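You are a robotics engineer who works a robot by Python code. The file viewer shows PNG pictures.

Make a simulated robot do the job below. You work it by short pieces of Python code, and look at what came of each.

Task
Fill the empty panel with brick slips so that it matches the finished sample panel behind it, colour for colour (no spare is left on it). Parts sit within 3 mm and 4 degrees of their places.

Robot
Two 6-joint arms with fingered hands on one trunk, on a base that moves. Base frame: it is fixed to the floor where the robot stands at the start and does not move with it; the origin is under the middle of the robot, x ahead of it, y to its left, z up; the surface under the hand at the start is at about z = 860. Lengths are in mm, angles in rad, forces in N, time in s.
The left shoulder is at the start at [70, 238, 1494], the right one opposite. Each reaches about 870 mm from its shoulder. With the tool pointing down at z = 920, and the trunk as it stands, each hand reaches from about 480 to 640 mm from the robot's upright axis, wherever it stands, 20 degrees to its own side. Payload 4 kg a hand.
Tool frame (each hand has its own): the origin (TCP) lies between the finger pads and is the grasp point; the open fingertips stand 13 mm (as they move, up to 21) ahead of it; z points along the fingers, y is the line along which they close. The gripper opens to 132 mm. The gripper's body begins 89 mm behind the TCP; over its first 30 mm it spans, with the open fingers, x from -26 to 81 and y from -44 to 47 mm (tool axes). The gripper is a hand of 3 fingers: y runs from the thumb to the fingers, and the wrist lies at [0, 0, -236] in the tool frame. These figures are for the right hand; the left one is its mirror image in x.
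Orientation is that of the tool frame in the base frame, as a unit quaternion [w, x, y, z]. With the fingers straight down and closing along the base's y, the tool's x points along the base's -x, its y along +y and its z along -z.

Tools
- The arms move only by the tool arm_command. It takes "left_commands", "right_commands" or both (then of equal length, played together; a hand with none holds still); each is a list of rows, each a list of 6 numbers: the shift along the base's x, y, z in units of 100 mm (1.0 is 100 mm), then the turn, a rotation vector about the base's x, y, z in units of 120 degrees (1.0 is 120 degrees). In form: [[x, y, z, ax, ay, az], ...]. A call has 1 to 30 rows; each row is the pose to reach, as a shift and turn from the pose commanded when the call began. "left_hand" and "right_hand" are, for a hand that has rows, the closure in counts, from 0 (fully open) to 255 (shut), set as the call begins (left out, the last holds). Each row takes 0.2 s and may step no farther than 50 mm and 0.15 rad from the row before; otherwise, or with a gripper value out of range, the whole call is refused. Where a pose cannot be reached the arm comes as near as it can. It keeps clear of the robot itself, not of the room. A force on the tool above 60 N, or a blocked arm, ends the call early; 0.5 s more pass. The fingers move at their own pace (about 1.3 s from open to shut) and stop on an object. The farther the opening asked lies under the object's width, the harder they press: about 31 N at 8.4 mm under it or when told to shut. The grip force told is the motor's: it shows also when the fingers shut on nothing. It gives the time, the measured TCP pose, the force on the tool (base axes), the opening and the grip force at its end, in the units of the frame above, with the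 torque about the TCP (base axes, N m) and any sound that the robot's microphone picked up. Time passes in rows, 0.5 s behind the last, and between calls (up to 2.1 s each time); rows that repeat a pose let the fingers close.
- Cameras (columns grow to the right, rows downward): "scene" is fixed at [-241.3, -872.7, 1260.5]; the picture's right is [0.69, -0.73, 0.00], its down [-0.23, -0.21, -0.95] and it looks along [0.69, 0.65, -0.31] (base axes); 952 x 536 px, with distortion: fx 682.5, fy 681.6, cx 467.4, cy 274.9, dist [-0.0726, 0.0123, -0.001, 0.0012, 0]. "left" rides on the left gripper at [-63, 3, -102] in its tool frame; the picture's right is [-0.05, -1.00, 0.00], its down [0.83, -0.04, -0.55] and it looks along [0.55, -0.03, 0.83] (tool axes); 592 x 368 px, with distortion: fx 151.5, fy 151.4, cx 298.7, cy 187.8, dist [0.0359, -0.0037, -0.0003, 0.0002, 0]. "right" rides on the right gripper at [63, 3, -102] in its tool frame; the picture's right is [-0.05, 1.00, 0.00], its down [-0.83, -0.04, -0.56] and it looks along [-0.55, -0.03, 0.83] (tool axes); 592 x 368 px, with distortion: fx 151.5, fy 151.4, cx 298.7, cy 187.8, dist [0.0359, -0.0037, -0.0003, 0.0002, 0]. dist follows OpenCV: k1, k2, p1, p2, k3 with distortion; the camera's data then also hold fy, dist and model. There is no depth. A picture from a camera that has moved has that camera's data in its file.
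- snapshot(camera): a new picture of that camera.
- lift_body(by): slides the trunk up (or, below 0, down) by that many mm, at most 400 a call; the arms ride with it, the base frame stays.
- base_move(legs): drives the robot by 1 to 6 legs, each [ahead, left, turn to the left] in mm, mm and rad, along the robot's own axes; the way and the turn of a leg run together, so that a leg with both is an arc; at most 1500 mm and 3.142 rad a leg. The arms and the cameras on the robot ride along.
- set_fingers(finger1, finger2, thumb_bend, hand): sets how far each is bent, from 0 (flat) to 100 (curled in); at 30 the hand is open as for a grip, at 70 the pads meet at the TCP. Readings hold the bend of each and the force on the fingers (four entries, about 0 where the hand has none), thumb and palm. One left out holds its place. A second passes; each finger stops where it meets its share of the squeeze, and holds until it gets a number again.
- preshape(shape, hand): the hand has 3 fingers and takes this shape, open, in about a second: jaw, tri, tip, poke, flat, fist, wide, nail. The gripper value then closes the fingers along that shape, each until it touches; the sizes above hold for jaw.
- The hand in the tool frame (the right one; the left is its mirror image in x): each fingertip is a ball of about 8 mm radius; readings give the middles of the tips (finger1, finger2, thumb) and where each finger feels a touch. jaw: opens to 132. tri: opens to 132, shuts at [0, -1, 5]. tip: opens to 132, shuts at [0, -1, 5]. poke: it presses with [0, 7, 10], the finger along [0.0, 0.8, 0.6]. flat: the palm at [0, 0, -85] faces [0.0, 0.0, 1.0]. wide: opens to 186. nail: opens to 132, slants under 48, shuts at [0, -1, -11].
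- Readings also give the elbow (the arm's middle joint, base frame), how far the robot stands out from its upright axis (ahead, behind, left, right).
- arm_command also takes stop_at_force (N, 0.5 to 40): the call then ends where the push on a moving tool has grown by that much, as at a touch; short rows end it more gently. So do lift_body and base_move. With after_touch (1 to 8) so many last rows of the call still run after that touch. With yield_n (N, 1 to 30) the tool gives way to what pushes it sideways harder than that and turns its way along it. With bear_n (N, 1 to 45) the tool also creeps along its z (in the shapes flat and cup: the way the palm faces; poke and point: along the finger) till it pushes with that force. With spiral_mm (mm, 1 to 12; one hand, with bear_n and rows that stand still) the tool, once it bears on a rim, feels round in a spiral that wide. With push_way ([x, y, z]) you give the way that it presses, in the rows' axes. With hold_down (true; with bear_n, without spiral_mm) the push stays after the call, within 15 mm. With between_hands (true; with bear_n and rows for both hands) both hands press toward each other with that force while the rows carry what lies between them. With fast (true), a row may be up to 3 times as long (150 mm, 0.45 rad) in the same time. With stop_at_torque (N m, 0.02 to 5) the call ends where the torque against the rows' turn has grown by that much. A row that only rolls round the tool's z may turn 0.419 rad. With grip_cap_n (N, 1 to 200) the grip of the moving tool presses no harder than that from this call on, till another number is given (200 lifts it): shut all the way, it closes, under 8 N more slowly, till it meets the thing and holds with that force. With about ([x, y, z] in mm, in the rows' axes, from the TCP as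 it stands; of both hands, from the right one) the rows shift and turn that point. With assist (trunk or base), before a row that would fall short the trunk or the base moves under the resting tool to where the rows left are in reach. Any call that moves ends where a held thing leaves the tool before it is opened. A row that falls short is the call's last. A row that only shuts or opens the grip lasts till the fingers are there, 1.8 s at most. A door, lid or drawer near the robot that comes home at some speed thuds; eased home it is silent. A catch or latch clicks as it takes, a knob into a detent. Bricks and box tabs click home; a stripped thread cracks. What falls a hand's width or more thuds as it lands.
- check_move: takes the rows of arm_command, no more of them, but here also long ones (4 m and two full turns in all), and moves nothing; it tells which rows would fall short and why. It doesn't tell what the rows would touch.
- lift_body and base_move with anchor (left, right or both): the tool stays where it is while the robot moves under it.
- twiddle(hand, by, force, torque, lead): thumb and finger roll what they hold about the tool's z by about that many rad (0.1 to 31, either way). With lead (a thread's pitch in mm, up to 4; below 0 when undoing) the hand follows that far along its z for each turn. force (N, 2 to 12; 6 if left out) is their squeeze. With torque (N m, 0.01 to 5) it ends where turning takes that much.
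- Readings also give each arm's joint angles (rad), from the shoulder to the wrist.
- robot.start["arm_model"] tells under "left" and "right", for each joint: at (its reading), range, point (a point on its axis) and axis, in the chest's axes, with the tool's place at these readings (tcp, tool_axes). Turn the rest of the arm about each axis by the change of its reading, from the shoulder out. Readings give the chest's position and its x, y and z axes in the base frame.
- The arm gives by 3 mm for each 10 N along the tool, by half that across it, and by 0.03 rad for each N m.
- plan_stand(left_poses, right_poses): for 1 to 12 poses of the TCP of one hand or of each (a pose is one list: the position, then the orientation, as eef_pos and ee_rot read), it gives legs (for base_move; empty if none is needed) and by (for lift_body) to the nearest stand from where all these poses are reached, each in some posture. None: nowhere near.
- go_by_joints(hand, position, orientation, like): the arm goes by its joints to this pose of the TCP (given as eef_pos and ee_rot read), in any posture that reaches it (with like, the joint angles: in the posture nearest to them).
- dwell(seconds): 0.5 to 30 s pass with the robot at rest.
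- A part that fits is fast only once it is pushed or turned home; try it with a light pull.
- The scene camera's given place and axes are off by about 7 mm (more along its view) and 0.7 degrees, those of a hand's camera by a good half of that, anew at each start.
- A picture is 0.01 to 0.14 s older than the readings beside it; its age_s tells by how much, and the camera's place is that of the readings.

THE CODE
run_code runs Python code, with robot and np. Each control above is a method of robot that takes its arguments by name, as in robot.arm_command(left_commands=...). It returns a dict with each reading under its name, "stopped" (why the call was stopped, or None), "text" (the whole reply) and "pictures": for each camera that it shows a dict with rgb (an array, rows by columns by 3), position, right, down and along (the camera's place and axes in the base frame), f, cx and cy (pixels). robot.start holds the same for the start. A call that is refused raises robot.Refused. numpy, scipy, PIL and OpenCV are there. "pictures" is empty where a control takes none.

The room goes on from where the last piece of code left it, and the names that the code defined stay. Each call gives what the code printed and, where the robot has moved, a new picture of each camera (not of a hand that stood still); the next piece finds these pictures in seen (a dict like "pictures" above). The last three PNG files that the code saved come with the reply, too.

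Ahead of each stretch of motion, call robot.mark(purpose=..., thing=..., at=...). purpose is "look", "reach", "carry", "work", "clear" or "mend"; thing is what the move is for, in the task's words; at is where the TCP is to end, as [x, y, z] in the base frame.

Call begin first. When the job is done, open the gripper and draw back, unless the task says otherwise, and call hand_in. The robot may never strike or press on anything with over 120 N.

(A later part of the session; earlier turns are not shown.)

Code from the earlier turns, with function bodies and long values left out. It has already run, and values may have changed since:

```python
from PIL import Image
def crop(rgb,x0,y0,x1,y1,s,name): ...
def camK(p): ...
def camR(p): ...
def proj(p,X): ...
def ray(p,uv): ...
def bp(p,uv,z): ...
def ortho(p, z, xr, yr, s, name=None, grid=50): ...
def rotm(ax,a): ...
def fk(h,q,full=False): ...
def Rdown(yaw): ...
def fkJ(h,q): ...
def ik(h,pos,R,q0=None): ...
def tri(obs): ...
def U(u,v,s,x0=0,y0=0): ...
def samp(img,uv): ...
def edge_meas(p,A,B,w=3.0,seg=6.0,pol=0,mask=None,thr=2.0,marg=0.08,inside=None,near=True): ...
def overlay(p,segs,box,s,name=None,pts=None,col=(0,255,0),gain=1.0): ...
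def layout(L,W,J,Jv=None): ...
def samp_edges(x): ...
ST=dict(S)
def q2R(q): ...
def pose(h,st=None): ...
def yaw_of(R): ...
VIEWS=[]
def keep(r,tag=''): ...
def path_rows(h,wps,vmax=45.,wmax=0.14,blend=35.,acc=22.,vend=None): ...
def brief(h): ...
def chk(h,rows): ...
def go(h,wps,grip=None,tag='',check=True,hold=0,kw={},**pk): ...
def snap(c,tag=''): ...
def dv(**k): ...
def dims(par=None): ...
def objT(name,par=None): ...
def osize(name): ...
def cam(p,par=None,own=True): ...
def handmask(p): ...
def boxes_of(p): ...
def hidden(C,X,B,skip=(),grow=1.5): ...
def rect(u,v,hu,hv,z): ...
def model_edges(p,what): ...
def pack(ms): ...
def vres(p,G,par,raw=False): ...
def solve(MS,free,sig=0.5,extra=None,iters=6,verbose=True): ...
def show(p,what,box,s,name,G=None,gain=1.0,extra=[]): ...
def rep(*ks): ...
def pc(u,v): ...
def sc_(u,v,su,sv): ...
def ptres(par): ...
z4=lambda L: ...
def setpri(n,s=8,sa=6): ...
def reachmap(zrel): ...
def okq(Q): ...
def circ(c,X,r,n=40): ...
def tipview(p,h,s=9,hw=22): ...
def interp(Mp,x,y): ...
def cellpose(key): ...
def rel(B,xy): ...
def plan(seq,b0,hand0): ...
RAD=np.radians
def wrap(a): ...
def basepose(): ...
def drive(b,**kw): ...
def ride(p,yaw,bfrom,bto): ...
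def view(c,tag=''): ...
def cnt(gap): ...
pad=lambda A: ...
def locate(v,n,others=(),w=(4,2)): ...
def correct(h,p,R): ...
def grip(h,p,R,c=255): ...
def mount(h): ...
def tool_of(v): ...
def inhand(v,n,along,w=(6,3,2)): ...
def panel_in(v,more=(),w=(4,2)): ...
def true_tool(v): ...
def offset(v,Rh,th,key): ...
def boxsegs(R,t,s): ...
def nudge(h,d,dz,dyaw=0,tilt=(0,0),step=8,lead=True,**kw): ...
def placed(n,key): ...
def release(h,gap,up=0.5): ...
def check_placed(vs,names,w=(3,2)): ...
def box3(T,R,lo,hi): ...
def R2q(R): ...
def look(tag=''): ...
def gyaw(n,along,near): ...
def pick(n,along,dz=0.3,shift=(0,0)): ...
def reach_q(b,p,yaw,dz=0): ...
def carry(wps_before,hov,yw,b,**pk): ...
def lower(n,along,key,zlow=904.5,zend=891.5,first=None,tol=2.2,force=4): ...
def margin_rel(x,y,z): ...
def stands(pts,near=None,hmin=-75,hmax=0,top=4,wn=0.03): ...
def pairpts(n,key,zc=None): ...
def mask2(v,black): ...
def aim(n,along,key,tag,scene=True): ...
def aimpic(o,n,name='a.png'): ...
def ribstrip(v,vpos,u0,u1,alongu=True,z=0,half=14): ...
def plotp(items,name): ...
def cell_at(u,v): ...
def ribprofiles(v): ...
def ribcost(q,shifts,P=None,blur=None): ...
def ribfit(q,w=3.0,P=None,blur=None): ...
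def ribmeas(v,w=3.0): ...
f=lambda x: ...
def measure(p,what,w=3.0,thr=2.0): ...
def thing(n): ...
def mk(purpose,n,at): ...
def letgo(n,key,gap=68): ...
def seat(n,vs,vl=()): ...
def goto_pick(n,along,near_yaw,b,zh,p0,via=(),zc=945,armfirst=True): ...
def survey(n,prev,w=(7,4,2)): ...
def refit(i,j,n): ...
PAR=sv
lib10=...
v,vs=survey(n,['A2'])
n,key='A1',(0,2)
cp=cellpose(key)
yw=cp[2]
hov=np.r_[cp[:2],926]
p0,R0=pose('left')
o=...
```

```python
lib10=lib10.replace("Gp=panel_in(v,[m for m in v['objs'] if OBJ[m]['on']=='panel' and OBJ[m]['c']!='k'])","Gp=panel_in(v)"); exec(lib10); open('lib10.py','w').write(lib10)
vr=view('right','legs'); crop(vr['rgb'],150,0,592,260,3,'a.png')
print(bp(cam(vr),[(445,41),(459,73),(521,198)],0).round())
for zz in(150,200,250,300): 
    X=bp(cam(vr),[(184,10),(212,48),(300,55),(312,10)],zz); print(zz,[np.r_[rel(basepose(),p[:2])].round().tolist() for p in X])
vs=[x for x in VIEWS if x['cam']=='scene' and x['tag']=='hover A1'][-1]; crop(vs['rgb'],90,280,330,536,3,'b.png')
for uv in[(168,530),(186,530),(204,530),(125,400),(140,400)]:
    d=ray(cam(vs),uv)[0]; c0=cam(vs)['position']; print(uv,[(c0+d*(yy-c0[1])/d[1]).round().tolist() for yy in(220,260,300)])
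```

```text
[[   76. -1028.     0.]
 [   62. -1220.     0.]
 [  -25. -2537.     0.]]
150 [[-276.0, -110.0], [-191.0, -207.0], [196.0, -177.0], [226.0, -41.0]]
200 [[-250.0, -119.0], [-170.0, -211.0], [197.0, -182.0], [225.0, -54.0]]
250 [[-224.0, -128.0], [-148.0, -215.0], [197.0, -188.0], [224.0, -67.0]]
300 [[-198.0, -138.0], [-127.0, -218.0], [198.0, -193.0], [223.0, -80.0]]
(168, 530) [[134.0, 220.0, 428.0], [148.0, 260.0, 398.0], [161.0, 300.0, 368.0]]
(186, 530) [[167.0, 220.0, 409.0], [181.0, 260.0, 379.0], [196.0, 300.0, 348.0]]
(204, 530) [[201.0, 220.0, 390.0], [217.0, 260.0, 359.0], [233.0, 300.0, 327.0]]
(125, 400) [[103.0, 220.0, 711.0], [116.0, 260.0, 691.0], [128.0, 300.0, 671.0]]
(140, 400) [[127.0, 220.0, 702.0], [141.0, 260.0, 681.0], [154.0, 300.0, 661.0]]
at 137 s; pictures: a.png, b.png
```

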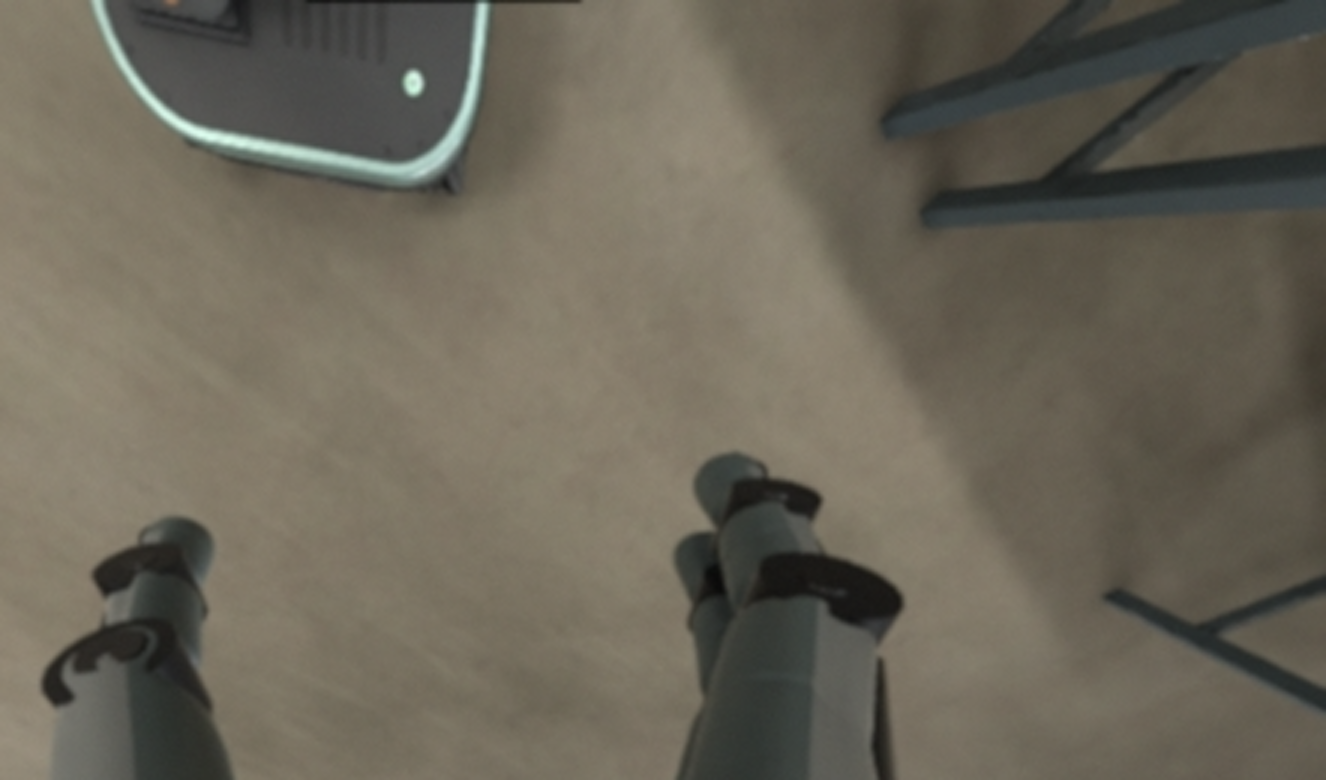

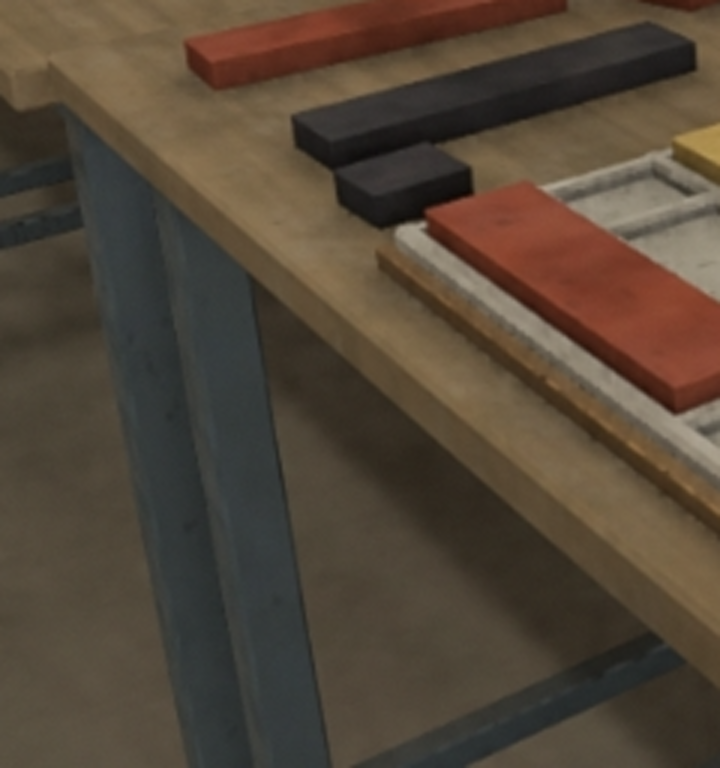

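```python
ids={x['tag']:x['id'] for x in VIEWS if x['cam']=='left'}; print({k:v for k,v in ids.items() if k.startswith('hover')})
va,vb,vc=VIEWS[ids['hover F3']],VIEWS[ids['hover B2']],VIEWS[ids['hover F1']]
print('table edge',bp(cam(va),[(235,256.5),(262,257),(560,256)],860).round(),bp(cam(vc),[(240,267),(520,267)],860).round())
ims=[overlay(cam(x),[],(220,230,400,350),4,gain=1.3) for x in(va,vc)]
Image.fromarray(np.hstack(ims)).save('a.png')
vs=VIEWS[16]; crop(vs['rgb'],340,60,520,260,4,'b.png')
for dz in(-70,-100):
  for b in([-10,-70,-60],[0,-80,-55],[-20,-60,-65]):
    B=np.array([b[0],b[1],RAD(b[2])]); print(dz,b,[reach_q(B,np.array(p,float),RAD(y),dz)[1][[1,3,5,6]].tolist() for p,y in[((756,88,878),-111),((756,88,955),-111),((520,60,945),-95),((410,-229,940),-95),((410,-229,893),-95)]])
```

```text
{'hover G2': 8, 'hover G1': 18, 'hover G1 b': 17, 'hover F3': 26, 'hover F2': 38, 'hover F1': 48, 'hover B2': 58, 'hover A2': 68, 'hover A1': 84}
table edge [[ 824. -107.  860.]
 [ 828.  -46.  860.]
 [ 824.  586.  860.]] [[823. -84. 860.]
 [811. 480. 860.]]
-70 [-10, -70, -60] [[1.04, 0.67, -1.12, -0.17], [1.39, 1.01, -0.98, 0.0], [1.11, 2.12, -1.14, 1.17], [0.24, 2.06, -1.86, 1.08], [0.2, 1.93, -1.72, 1.03]]
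-70 [0, -80, -55] [[0.98, 0.73, -1.17, -0.14], [1.25, 1.05, -1.16, 0.05], [1.1, 2.09, -1.21, 1.14], [0.07, 2.04, -1.9, 0.9], [0.06, 1.91, -1.74, 0.89]]
-70 [-20, -60, -65] [[1.08, 0.58, -1.07, -0.23], [1.57, 0.94, -0.79, -0.22], [1.12, 2.12, -0.97, 1.16], [0.43, 2.07, -1.79, 1.25], [0.36, 1.94, -1.67, 1.17]]
-100 [-10, -70, -60] [[1.15, 0.83, -1.11, -0.07], [1.74, 1.08, -0.71, -0.08], [1.11, 2.2, -1.36, 1.33], [0.27, 2.13, -1.95, 1.11], [0.22, 2.01, -1.81, 1.06]]
-100 [0, -80, -55] [[1.07, 0.88, -1.19, -0.05], [1.46, 1.13, -1.04, 0.08], [1.1, 2.14, -1.42, 1.27], [0.07, 2.11, -1.99, 0.91], [0.06, 2.0, -1.84, 0.9]]
-100 [-20, -60, -65] [[1.19, 0.77, -1.03, -0.13], [1.64, 1.04, -0.72, -0.05], [1.13, 2.27, -1.24, 1.36], [0.49, 2.15, -1.86, 1.32], [0.4, 2.03, -1.75, 1.22]]
at 137 s; pictures: a.png, b.png
```

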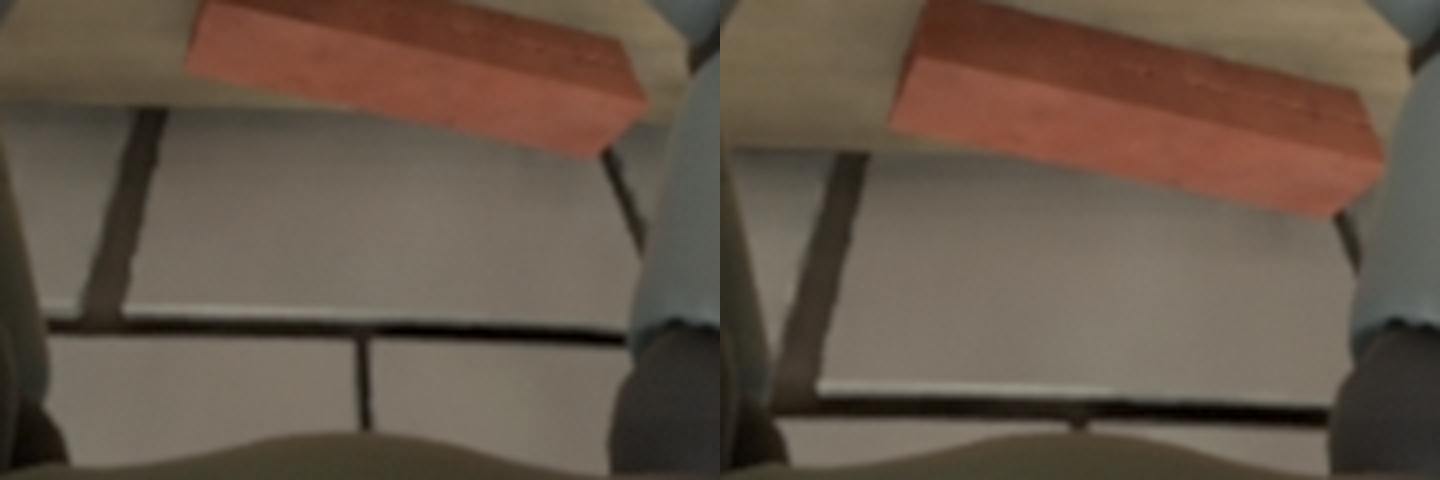

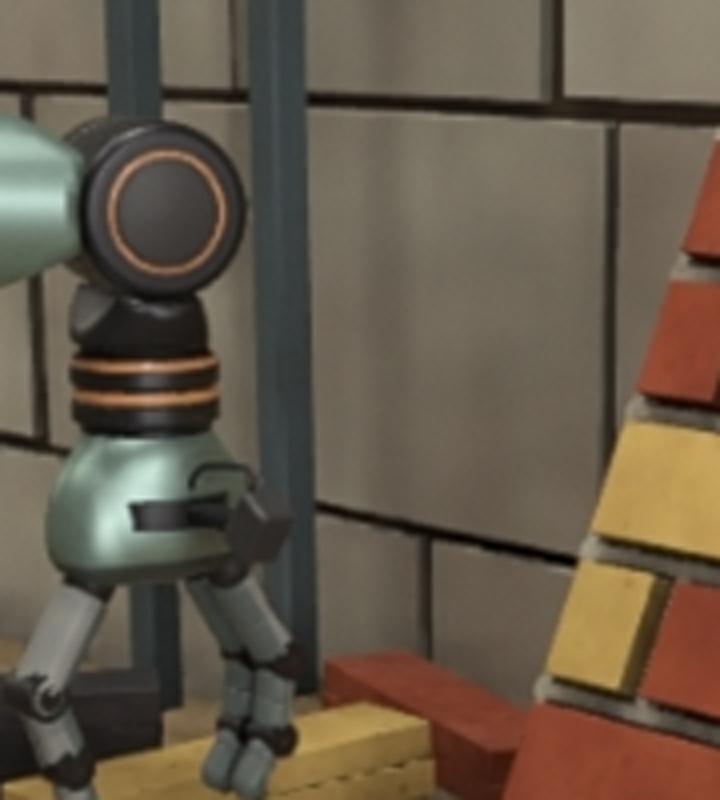

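```python
print(tri([(cam(va),U(362,328,4,220,230)),(cam(vc),U(358,408,4,220,230)),(cam(VIEWS[16]),U(604,563,4,340,60))]))
print(tri([(cam(va),U(362,328,4,220,230)),(cam(VIEWS[16]),U(604,563,4,340,60))]))
print('post',bp(cam(VIEWS[16]),[U(270,697,4,340,60),U(298,700,4,340,60),U(318,692,4,340,60)],860).round())
```

```text
(array([849. ,  58.9, 955.5]), [np.float64(0.9), np.float64(1.3), np.float64(2.0)])
(array([849.4,  59.3, 956. ]), [np.float64(1.4), np.float64(1.4)])
post [[787. 259. 860.]
 [794. 242. 860.]
 [814. 247. 860.]]
at 137 s; pictures: none, as the robot has not moved
```

```python
p0=letgo('A1',(0,2),gap=66)
n='H2'; b=np.array([-15,-70,RAD(-60)])
hov=np.r_[PAR[n][:2],1027]; yw=gyaw(n,False,RAD(-100)); mk('reach',n,objT(n)[1])
p_,y_=ride(hov,yw,b,basepose()); print(p_,np.degrees(y_))
go('left',[(p0+[0,0,55],None),((300,-270,1000),RAD(-104)),(p_,y_)],blend=50)
vs=view('scene','to H2'); seat('A1',vs)
drive(b); brief('left')
if ST['stopped'] is None:
    v=look('high over H2'); G=locate(v,n); 
    keep(robot.lift_body(by=-70)); brief('left'); print(ST['chest position'])
    v,vs=survey(n,['A1'])
```

```text
left t=138.7 pos [ 133.6 -544.2  895.3] yaw -94.78 tilt [-0.65 -0.13] F [0.6, -0.5, -0.1] T [-0.02, -0.01, -0.01] gap 65.4 grip 0.0 base [-347.3, -226.4, -1.052] stopped None
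[ 424.76271    -72.1683379 1027.       ] -110.98887939273658
left t=142.3 pos [ 425.8  -73.  1022.5] yaw -110.78 tilt [0.03 0.16] F [-0.2, 0.3, -0.9] T [0.01, 0.01, 0.0] gap 65.3 grip 0.1 base [-347.2, -226.4, -1.052] stopped None
seat A1 (0, 2) n 41 res 0.08 along/across [-0.1 -0.2] dz -0.8 yaw,roll,pitch [0.3 0.9 0.4]
base [-15.9, -65.2, -1.049] wanted [-15.    -70.     -1.047] t 145.2 None
left t=145.2 pos [ 760.8   90.5 1022.4] yaw -110.36 tilt [0.19 0.13] F [0.3, -0.4, 0.3] T [0.01, 0.04, 0.0] gap 65.3 grip 0.1 base [-15.9, -65.2, -1.049] stopped None
locate H2 46 mean res 0.13
H2 [757.94, 88.16, -110.79] +- [0.17, 0.19, 0.15]
left t=146.6 pos [760.2  91.4 954.3] yaw -110.36 tilt [0.25 0.04] F [0.3, 0.3, 0.0] T [0.01, -0.03, -0.02] gap 65.3 grip 0.1 base [-15.8, -65.2, -1.049] stopped None
[-14.4, -65.9, 1427.3]
seat A1 (0, 2) n 40 res 0.08 along/across [-0.1 -0.3] dz -0.8 yaw,roll,pitch [0.3 0.8 0.4]
locate H2 56 mean res 0.11
H2 [756.64, 86.55, -110.72] +- [0.28, 0.69, 0.1]
at 147 s; pictures: scene, right, left, a.png
```

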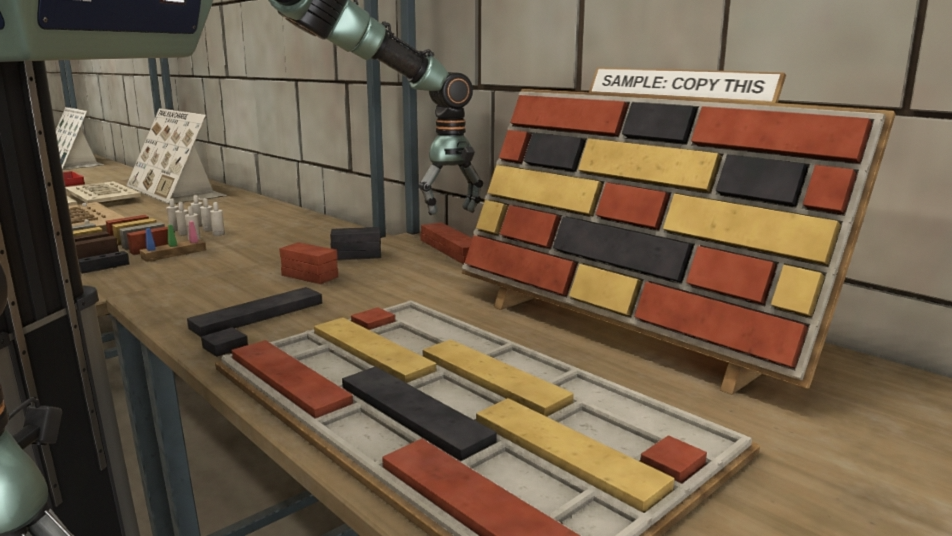

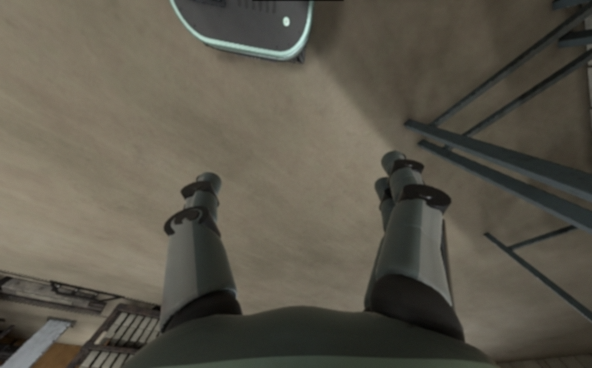

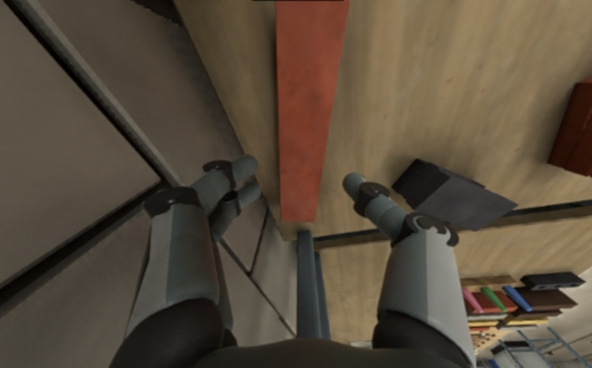

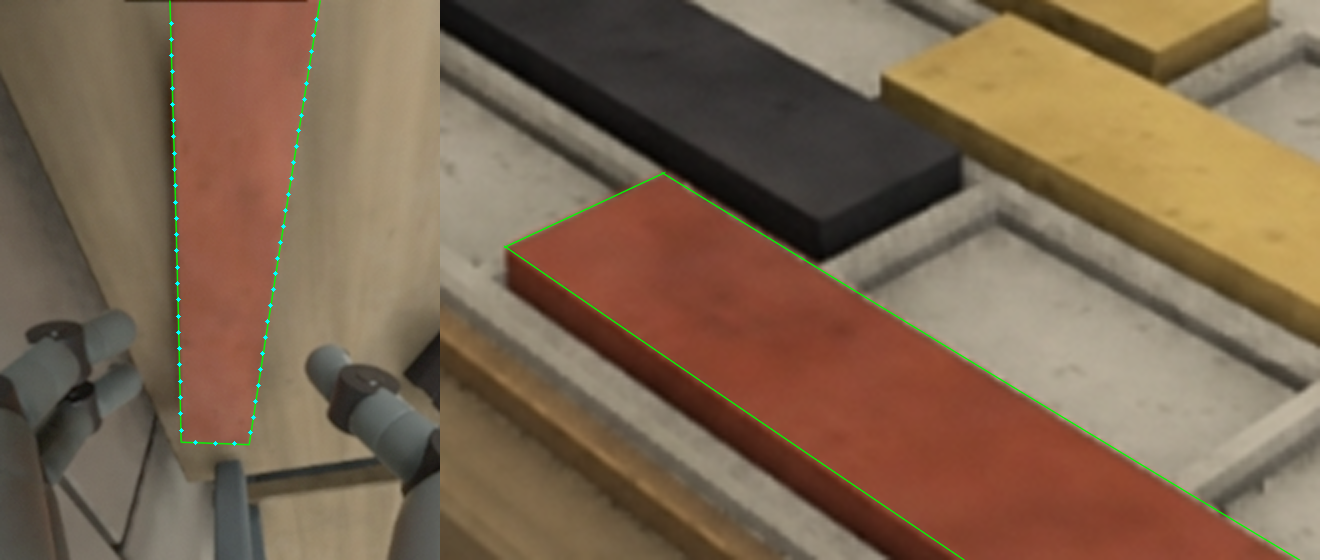

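```python
n,key='H2',(4,0)
pick(n,False,dz=0.0)
cp=cellpose(key); yw=cp[2]; hov=np.r_[cp[:2],922]; p0,R0=pose('left'); mk('carry',n,np.r_[cp[:2],895])
carry([(p0+[-2,0,54],None),((520,45,950),RAD(-98)),(hov+[10,28,16],yw)],hov,yw,None,blend=45)
o=aim(n,False,key,'over %s'%(key,))
if np.hypot(*o[3])<12:
    ok,o=lower(n,False,key,first=o,zend=894)
aimpic(o,n)
```

```text
locate H2 56 mean res 0.11
H2 [756.67, 86.59, -110.73] +- [0.3, 0.74, 0.1]
left t=148.0 pos [757.5  87.7 896.8] yaw -110.68 tilt [-0.22  0.12] F [-0.6, 0.9, -0.4] T [0.0, -0.06, 0.01] gap 65.3 grip 0.0 base [-15.9, -65.2, -1.049] stopped None
locate H2 67 mean res 0.27
H2 [757.23, 90.65, -110.75] +- [0.24, 0.59, 0.08]
left to go [-0.7 -1.6 -0.9] -0.0
left t=149.3 pos [756.6  87.9 896.8] yaw -110.68 tilt [-0.22  0.12] F [0.7, -0.8, -1.0] T [-0.01, -0.05, 0.0] gap 45.5 grip 31.1 base [-15.8, -65.2, -1.049] stopped None
Traceback (most recent call last):
  File "code62", line 5, in <module>
    carry([(p0+[-2,0,54],None),((520,45,950),RAD(-98)),(hov+[10,28,16],yw)],hov,yw,None,blend=45)
    ~~~~~^^^^^^^^^^^^^^^^^^^^^^^^^^^^^^^^^^^^^^^^^^^^^^^^^^^^^^^^^^^^^^^^^^^^^^^^^^^^^^^^^^^^^^^^
  File "code10", line 55, in go
    if 'every row is in reach' not in t: raise Exception(t)
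                                         ^^^^^^^^^^^^^^^^^^
Exception: left hand would fall short: row 2, 3, 4, 5, 6, 7, 8, 9, 10, 11, 12, 13, 14, 15 (row 2: the arm can't take that pose from this posture; short by 5.0 mm and 0.0 rad; another posture of the arm reaches the last pose; with assist the robot looks for a place from which the rows are in reach)
at 149 s; pictures: scene, left
```

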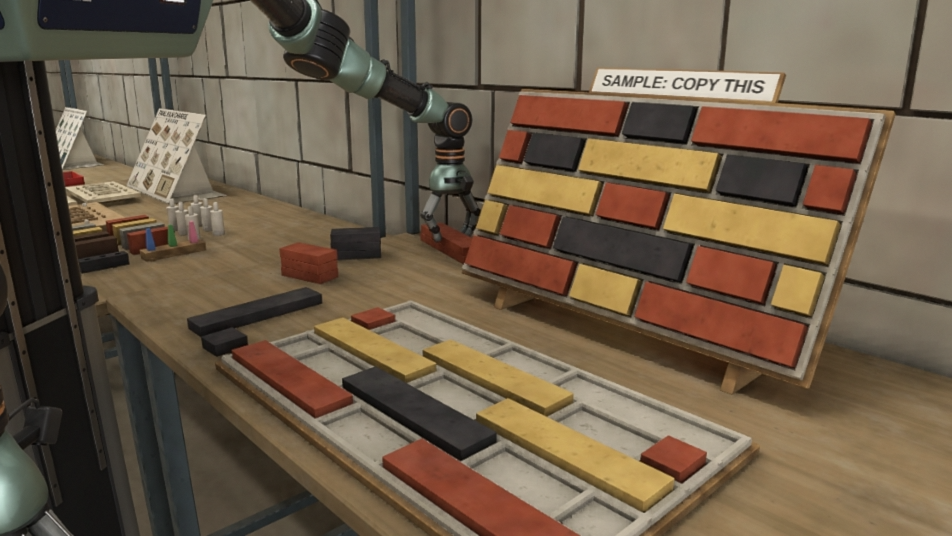

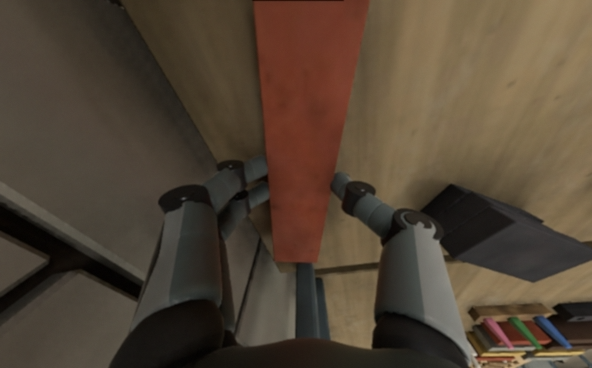

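```python
B=basepose(); print([reach_q(B,np.array(p,float),RAD(y),0)[1:] for p,y in[((756,88,965),-111),((660,60,955),-104),((560,30,950),-98),((470,-60,945),-95)]])
keep(robot.lift_body(by=67)); brief('left'); print(ST['chest position'],ST['trunk travel left (down, up)'])
look('lifted H2')
carry([((545,28,948),RAD(-98)),(hov+[12,32,16],yw)],hov,yw,None,blend=60)
o=aim(n,False,key,'over %s'%(key,))
if np.hypot(*o[3])<12:
    ok,o=lower(n,False,key,first=o,zend=894)
aimpic(o,n)
```

```text
[(array([-0.11,  1.08,  0.  ,  0.72,  1.31, -1.14, -0.13]), np.float64(0.0)), (array([-0.79,  1.33,  0.  ,  1.33,  1.57, -0.76,  0.47]), np.float64(0.0)), (array([-1.22,  1.64,  0.  ,  1.73,  1.27, -0.37,  1.31]), np.float64(42.5)), (array([-0.7 ,  0.96,  0.  ,  1.96,  0.77, -1.13,  1.31]), np.float64(0.0))]
left t=150.6 pos [756.4  87.3 963.3] yaw -110.68 tilt [-0.32  0.06] F [0.6, 0.3, -3.8] T [0.01, -0.01, 0.0] gap 45.2 grip 31.2 base [-15.9, -65.2, -1.049] stopped None
[-13.0, -64.9, 1490.4] [-937.0, 3.0]
Traceback (most recent call last):
  File "code63", line 5, in <module>
    carry([((545,28,948),RAD(-98)),(hov+[12,32,16],yw)],hov,yw,None,blend=60)
    ~~~~~^^^^^^^^^^^^^^^^^^^^^^^^^^^^^^^^^^^^^^^^^^^^^^^^^^^^^^^^^^^^^^^^^^^^
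  File "code10", line 55, in go
    if 'every row is in reach' not in t: raise Exception(t)
                                         ^^^^^^^^^^^^^^^^^^
Exception: left hand would fall short: row 4, 5, 6, 7 (row 4: joint 1 at its end (1 is at the shoulder); short by 31.0 mm and 0.035 rad; another posture of the arm reaches the last pose; with assist the robot looks for a place from which the rows are in reach)
at 151 s; pictures: scene, right, left
```

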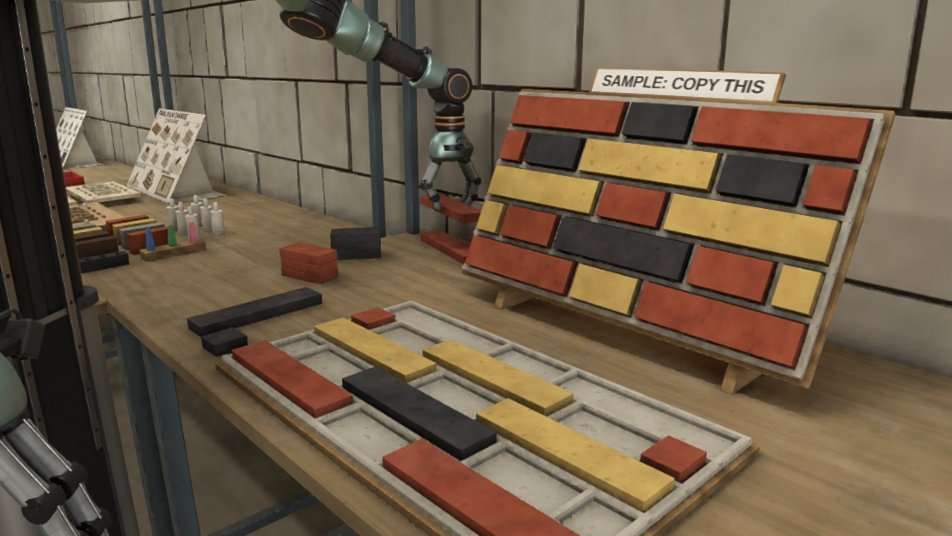

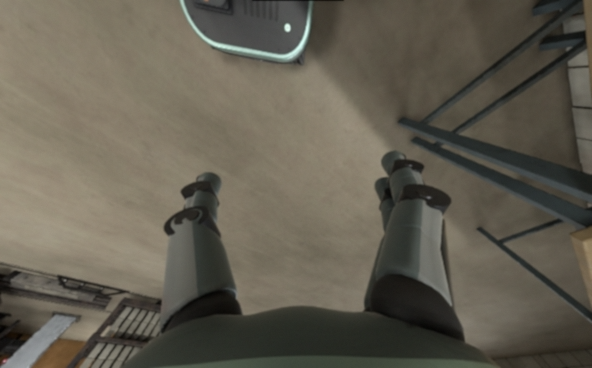

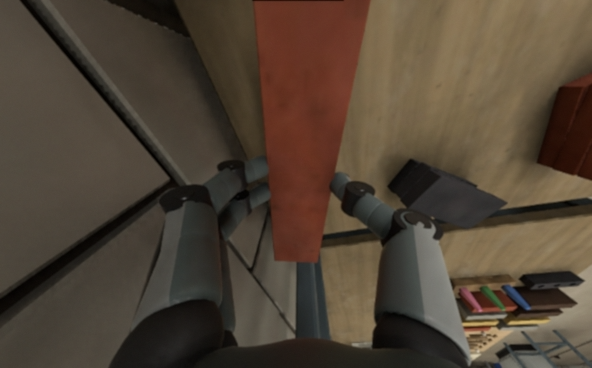

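```python
b=np.array([-270,-85,RAD(-60)]); print(reach_q(b,np.r_[cp[:2],893],yw),reach_q(b,np.r_[cp[:2],940],yw))
drive(b); brief('left'); look('backed out')
carry([(hov+[8,34,18],yw)],hov,yw,None,blend=40)
o=aim(n,False,key,'over %s'%(key,))
if np.hypot(*o[3])<12:
    ok,o=lower(n,False,key,first=o,zend=894)
aimpic(o,n)
```

```text
(array([464., 517.]), array([ 0.38,  0.52,  0.  ,  0.8 ,  0.51, -1.27,  0.6 ]), np.float64(0.1)) (array([464., 517.]), array([ 0.3 ,  0.58,  0.  ,  1.04,  0.56, -1.42,  0.68]), np.float64(0.0))
base [-269.9, -88.5, -1.036] wanted [-270.     -85.      -1.047] t 152.7 None
left t=152.7 pos [505.2  69.8 960.4] yaw -110.36 tilt [-0.22  0.12] F [1.0, 0.1, -4.5] T [0.0, 0.06, -0.02] gap 45.3 grip 30.9 base [-269.9, -88.5, -1.036] stopped None
left t=154.9 pos [ 405.2 -230.   923.8] yaw -94.78 tilt [-0.17 -0.16] F [0.6, 0.6, -3.3] T [-0.03, -0.02, 0.01] gap 45.3 grip 31.2 base [-270.4, -88.6, -1.036] stopped None
panel 41 med 0.12 v101 [-0.03, 0.05, -0.0, 0.07, 0.11, -1.01] +- [0.06, 0.06, 0.08, 0.43, 0.54, 0.31]
held H2 [(61, 0.15), (31, 0.21)] in tool [0.43 0.29 0.13] yaw 0.01 sd [0.14 0.66 0.22] [0.08 0.58 0.15]
to go: xy [5.12 1.14] yaw 0.08 tilt [0.14 0.07] slip top z 924.5
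left t=156.1 pos [ 410.5 -229.8  904.8] yaw -94.78 tilt [-0.17 -0.16] F [-0.7, -0.1, -2.9] T [-0.01, 0.0, -0.01] gap 45.3 grip 31.5 base [-270.4, -88.6, -1.036] stopped None
panel 24 med 0.15 v103 [-0.01, -0.02, 0.01, 0.57, -0.32, 0.33] +- [0.06, 0.06, 0.08, 0.69, 0.59, 0.39]
held H2 [(64, 0.14), (30, 0.21)] in tool [1.19 0.38 0.24] yaw -0.05 sd [0.13 0.66 0.21] [0.07 0.59 0.15]
to go: xy [-1.12 -1.62] yaw 0.21 tilt [ 0.33 -0.01] slip top z 903.8
left t=157.3 pos [ 407.9 -231.1  894.5] yaw -94.78 tilt [-0.17 -0.16] F [0.2, 0.5, -3.2] T [-0.03, -0.01, 0.06] gap 45.3 grip 30.9 base [-270.4, -88.6, -1.036] stopped None
panel 23 med 0.13 v105 [-0.02, -0.01, 0.02, 0.03, -0.33, -0.12] +- [0.06, 0.06, 0.08, 0.72, 0.59, 0.37]
held H2 [(64, 0.11), (19, 0.24)] in tool [1.21 0.44 0.13] yaw 0.04 sd [0.13 0.81 0.23] [0.07 0.62 0.17]
to go: xy [0.72 0.24] yaw 0.15 tilt [0.54 0.08] slip top z 894.4
at 157 s; pictures: scene, right, left, a.png
```

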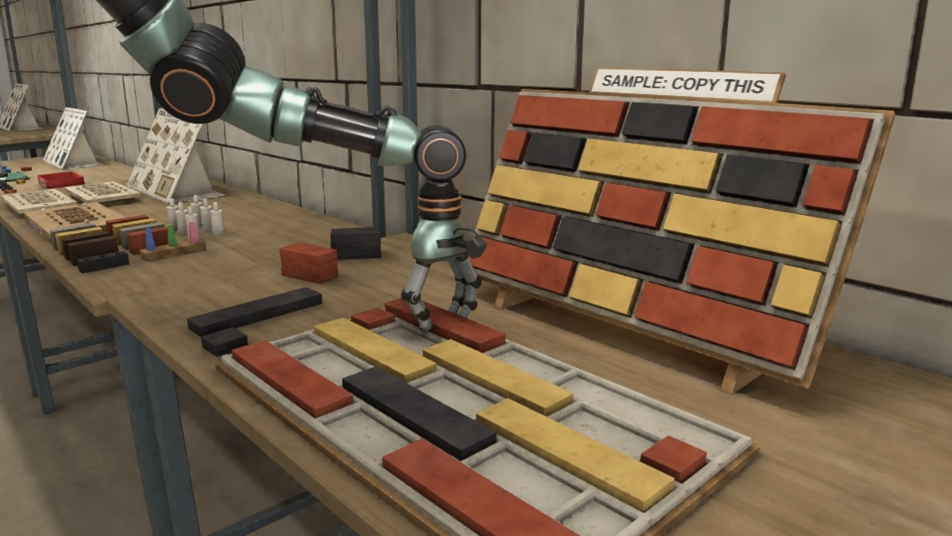

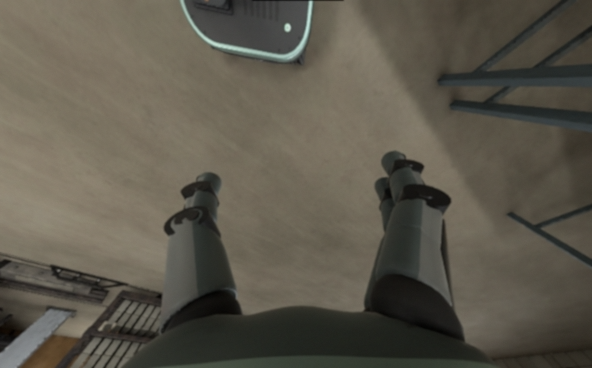

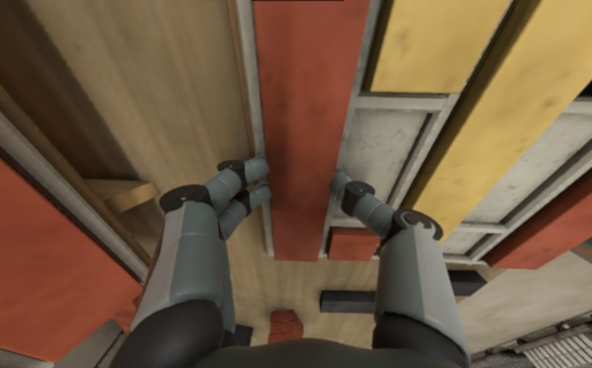

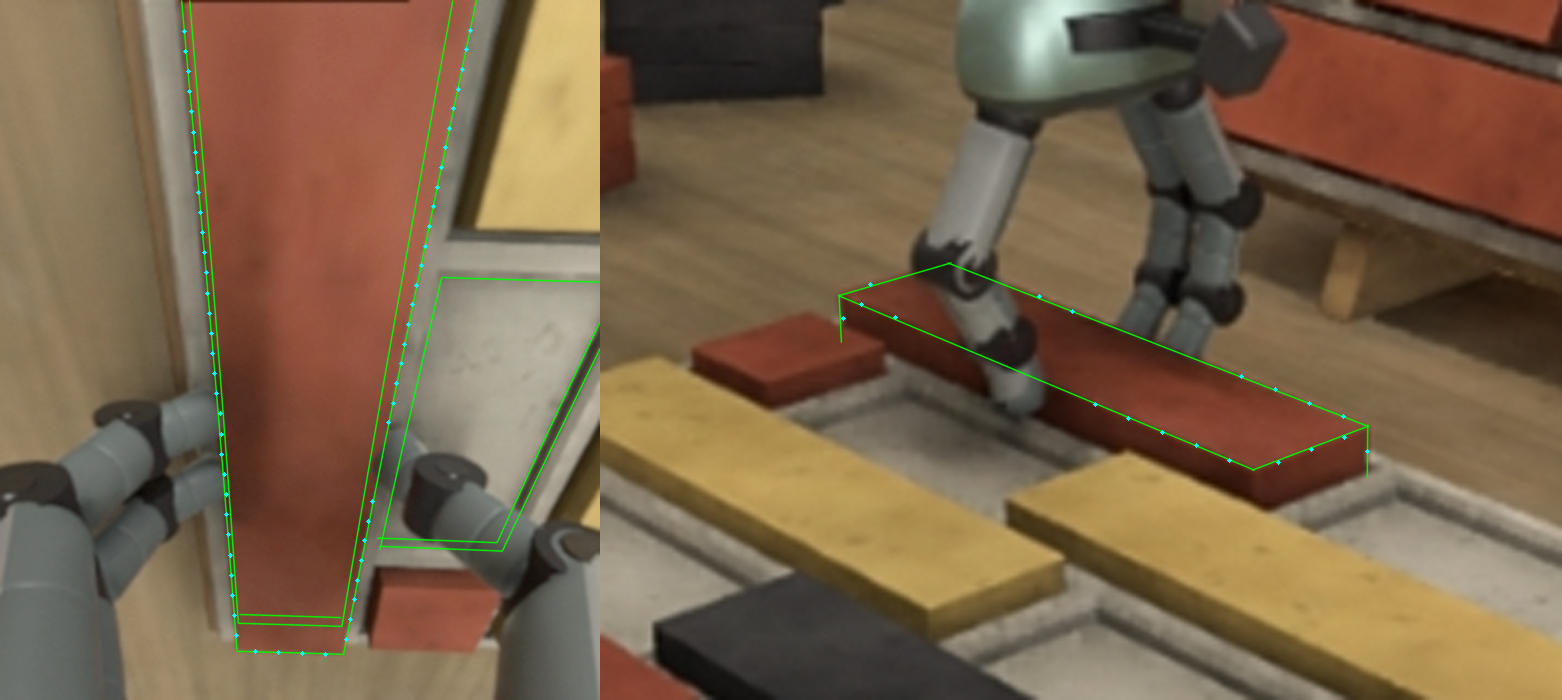

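```python
p0=letgo('H2',(4,0),gap=66)
n='H1'; PAR[n]=np.array([757.,88,RAD(-110.8)]); b=np.array([-10,-78,RAD(-55)]); print(reach_q(b,np.array([757,88,878.]),RAD(-111),-70),reach_q(b,np.array([757,88,945.]),RAD(-111),-70))
hov=np.r_[PAR[n][:2],1012]; yw=gyaw(n,False,RAD(-100)); mk('reach',n,objT(n)[1])
p_,y_=ride(hov,yw,b,basepose()); print(p_,np.degrees(y_))
go('left',[(p0+[0,0,55],None),(p_,y_)],blend=40)
vs=view('scene','to H1'); seat('H2',vs)
drive(b); brief('left')
if ST['stopped'] is None:
    v=look('high over H1'); G=locate(v,n,w=(6,4,2)); 
    keep(robot.lift_body(by=-67)); brief('left')
    v,vs=survey(n,['H2'])
cp=cellpose((4,2)); b2=stands([np.r_[cp[:2],893],np.r_[cp[:2],935]],near=np.array([-270,-100,RAD(-55)]),top=3)
```

```text
left t=158.5 pos [ 408.4 -230.8  895.6] yaw -94.78 tilt [-0.17 -0.16] F [0.1, -0.1, -0.6] T [-0.03, -0.01, -0.02] gap 64.2 grip 0.0 base [-270.4, -88.6, -1.036] stopped None
(array([304., 724.]), array([ 0.16,  0.95,  0.  ,  0.61,  1.05, -1.18, -0.21]), np.float64(0.0)) (array([304., 724.]), array([-0.13,  1.16,  0.  ,  0.94,  1.31, -1.23, -0.02]), np.float64(0.0))
[ 506.99721981   18.63135099 1012.        ] -115.1584275755533
left t=160.8 pos [ 508.6   18.  1010.9] yaw -114.91 tilt [ 0.12 -0.19] F [-0.3, 0.2, 0.2] T [0.03, -0.02, -0.01] gap 64.9 grip 0.1 base [-270.4, -88.6, -1.036] stopped None
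seat H2 (4, 0) n 29 res 0.06 along/across [-0.2 -0.3] dz -0.4 yaw,roll,pitch [0.2 0.5 0.1]
base [-9.3, -79.3, -0.965] wanted [-10.   -78.    -0.96] t 163.2 None
left t=163.2 pos [ 762.4   84.3 1009.8] yaw -110.78 tilt [0.28 0.2 ] F [0.4, 0.3, -0.8] T [-0.01, 0.04, 0.0] gap 64.9 grip 0.1 base [-9.3, -79.3, -0.965] stopped None
locate H1 44 mean res 0.09
H1 [756.81, 88.06, -109.59] +- [0.18, 0.22, 0.15]
left t=164.6 pos [760.3  84.  943.3] yaw -110.78 tilt [0.25 0.04] F [0.1, 0.3, 0.6] T [-0.01, -0.03, -0.01] gap 64.9 grip 0.0 base [-9.4, -79.3, -0.965] stopped None
seat H2 (4, 0) n 29 res 0.06 along/across [-0.2 -0.2] dz -0.4 yaw,roll,pitch [0.2 0.6 0.1]
locate H1 58 mean res 0.09
H1 [758.27, 87.71, -109.75] +- [0.12, 0.11, 0.1]
[-170. -240.] -65.0 margin 45.0 [[527.0, 365.0], [527.0, 365.0]]
[-180. -250.] -65.0 margin 46.0 [[522.0, 378.0], [522.0, 378.0]]
[-150. -230.] -65.0 margin 51.0 [[528.0, 342.0], [528.0, 342.0]]
at 165 s; pictures: scene, right, left, a.png
```

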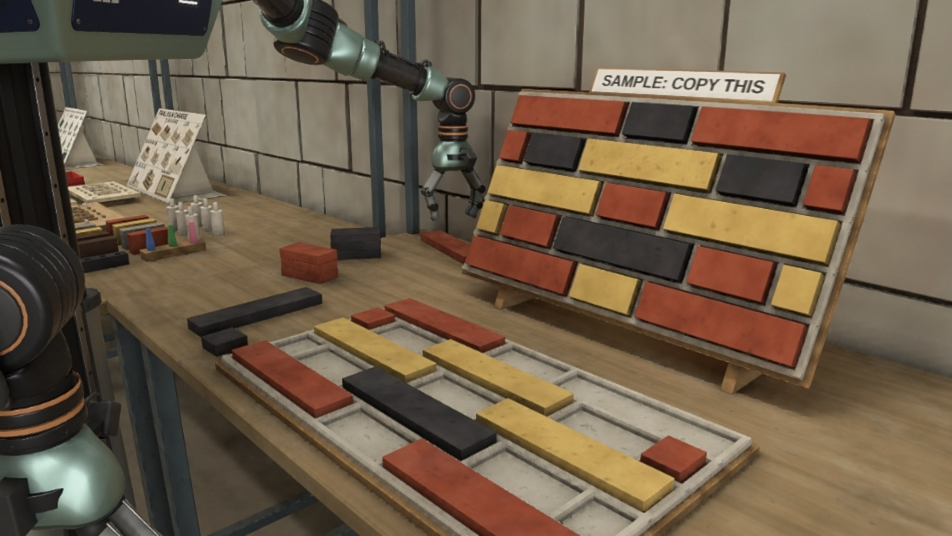

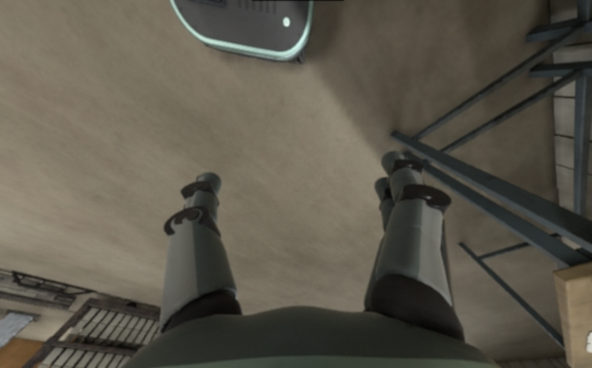

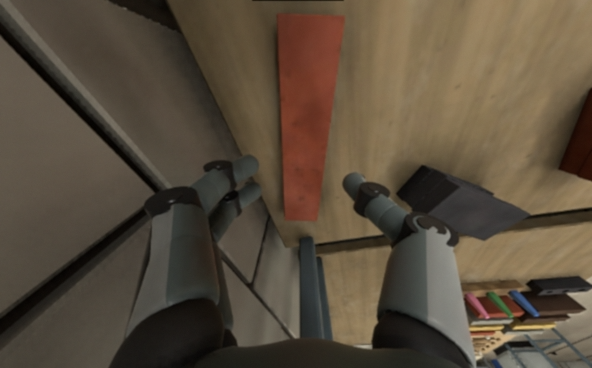

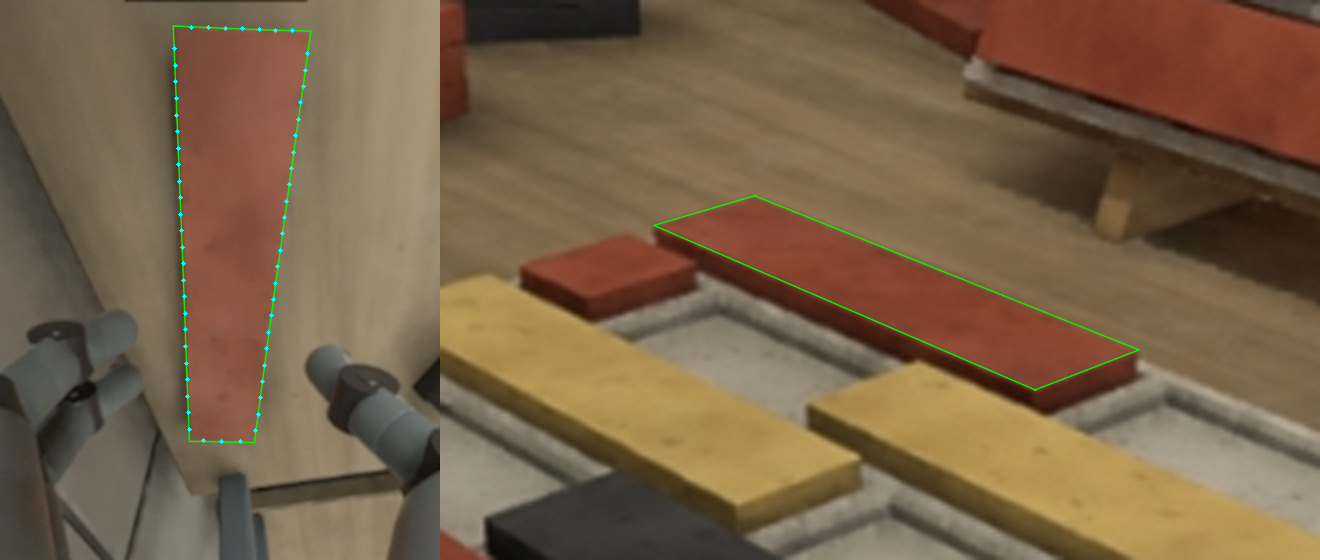

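```python
n,key='H1',(4,2)
pick(n,False,dz=0.0)
cp=cellpose(key); yw=cp[2]; hov=np.r_[cp[:2],926]; mk('carry',n,np.r_[cp[:2],895])
keep(robot.lift_body(by=67)); brief('left')
drive([-260,-110,RAD(-55)]); brief('left'); look('backed out')
p0,_=pose('left'); b2=np.array([-160,-240,RAD(-65)])
p_,y_=ride(hov,yw,b2,basepose())
carry([(np.r_[(p0[:2]*0.5+p_[:2]*0.5),940],RAD(-97))],hov,yw,b2,blend=60)
o=aim(n,False,key,'over %s'%(key,))
if np.hypot(*o[3])<14:
    ok,o=lower(n,False,key,first=o,zend=894)
aimpic(o,n)
```

```text
locate H1 58 mean res 0.09
H1 [758.3, 87.71, -109.77] +- [0.12, 0.11, 0.1]
left t=165.8 pos [757.2  86.8 879.2] yaw -109.79 tilt [-0.16  0.03] F [0.3, -0.5, 0.0] T [0.06, 0.02, 0.0] gap 64.9 grip 0.1 base [-9.4, -79.3, -0.965] stopped None
locate H1 67 mean res 0.09
H1 [757.15, 89.48, -109.7] +- [0.22, 0.57, 0.07]
left to go [-0.2  0.8 -0.6] 0.1
left t=167.3 pos [757.1  86.7 877.7] yaw -109.79 tilt [-0.16  0.03] F [-0.4, -0.4, -0.6] T [0.04, -0.06, -0.06] gap 45.2 grip 30.8 base [-9.4, -79.3, -0.965] stopped None
left t=168.7 pos [758.6  87.4 944.3] yaw -109.79 tilt [0.03 0.16] F [-0.7, 0.6, -2.5] T [0.0, -0.03, -0.04] gap 45.2 grip 30.9 base [-9.4, -79.3, -0.965] stopped None
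base [-255.6, -113.2, -0.955] wanted [-260.   -110.     -0.96] t 171.1 None
left t=171.1 pos [505.5  61.  946.9] yaw -109.38 tilt [-0.07  0.09] F [-0.3, -0.6, -3.3] T [0.0, -0.01, 0.01] gap 45.2 grip 30.9 base [-255.6, -113.2, -0.955] stopped None
arm first to [ 337. -335.  926.] -84.0
left t=174.5 pos [ 336.7 -337.1  925.5] yaw -84.41 tilt [-0.07 -0.25] F [0.0, 0.2, -3.7] T [-0.01, -0.01, 0.01] gap 45.2 grip 31.6 base [-255.5, -113.2, -0.955] stopped None
base [-160.9, -241.9, -1.132] wanted [-160.    -240.      -1.134] t 176.5 None
left t=176.5 pos [ 384.  -566.7  924.6] yaw -94.78 tilt [-0.08 -0.08] F [-0.3, 0.4, -3.0] T [0.01, -0.02, 0.0] gap 45.0 grip 30.7 base [-160.9, -241.9, -1.132] stopped None
panel 44 med 0.13 v114 [-0.03, 0.03, 0.01, 0.12, 0.41, -0.72] +- [0.06, 0.07, 0.08, 0.4, 0.38, 0.3]
held H1 [(63, 0.23), (55, 0.28)] in tool [ 0.04 -0.37  0.41] yaw 0.08 sd [0.12 0.37 0.15] [0.09 0.44 0.11]
to go: xy [1.45 3.36] yaw 0.06 tilt [ 0.15 -0.14] slip top z 925.0
left t=177.7 pos [ 381.9 -563.9  904.6] yaw -94.62 tilt [-0.08 -0.08] F [0.3, 0.4, -2.9] T [-0.02, -0.02, -0.02] gap 45.0 grip 31.2 base [-161.0, -241.7, -1.132] stopped None
panel 26 med 0.19 v116 [-0.01, -0.01, 0.01, 0.31, 0.35, 0.42] +- [0.07, 0.07, 0.08, 0.66, 0.75, 0.4]
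held H1 [(64, 0.21), (54, 0.33)] in tool [ 1.51 -0.26  0.26] yaw 0.07 sd [0.12 0.38 0.18] [0.08 0.5  0.13]
to go: xy [ 0.64 -1.44] yaw 0.12 tilt [0.31 0.03] slip top z 904.5
left t=178.8 pos [ 383.4 -563.3  894.8] yaw -94.62 tilt [-0.08 -0.08] F [0.0, 0.0, -3.8] T [0.01, 0.0, 0.02] gap 45.0 grip 31.4 base [-161.0, -241.7, -1.132] stopped None
panel 22 med 0.19 v118 [0.01, -0.03, 0.0, 0.7, -0.05, 0.82] +- [0.07, 0.07, 0.08, 0.64, 0.9, 0.35]
held H1 [(64, 0.15), (33, 0.19)] in tool [ 0.46 -0.29  0.26] yaw 0.13 sd [0.12 0.52 0.17] [0.07 0.49 0.13]
to go: xy [ 0.07 -1.09] yaw 0.01 tilt [0.15 0.07] slip top z 894.9
at 179 s; pictures: scene, right, left, a.png
```

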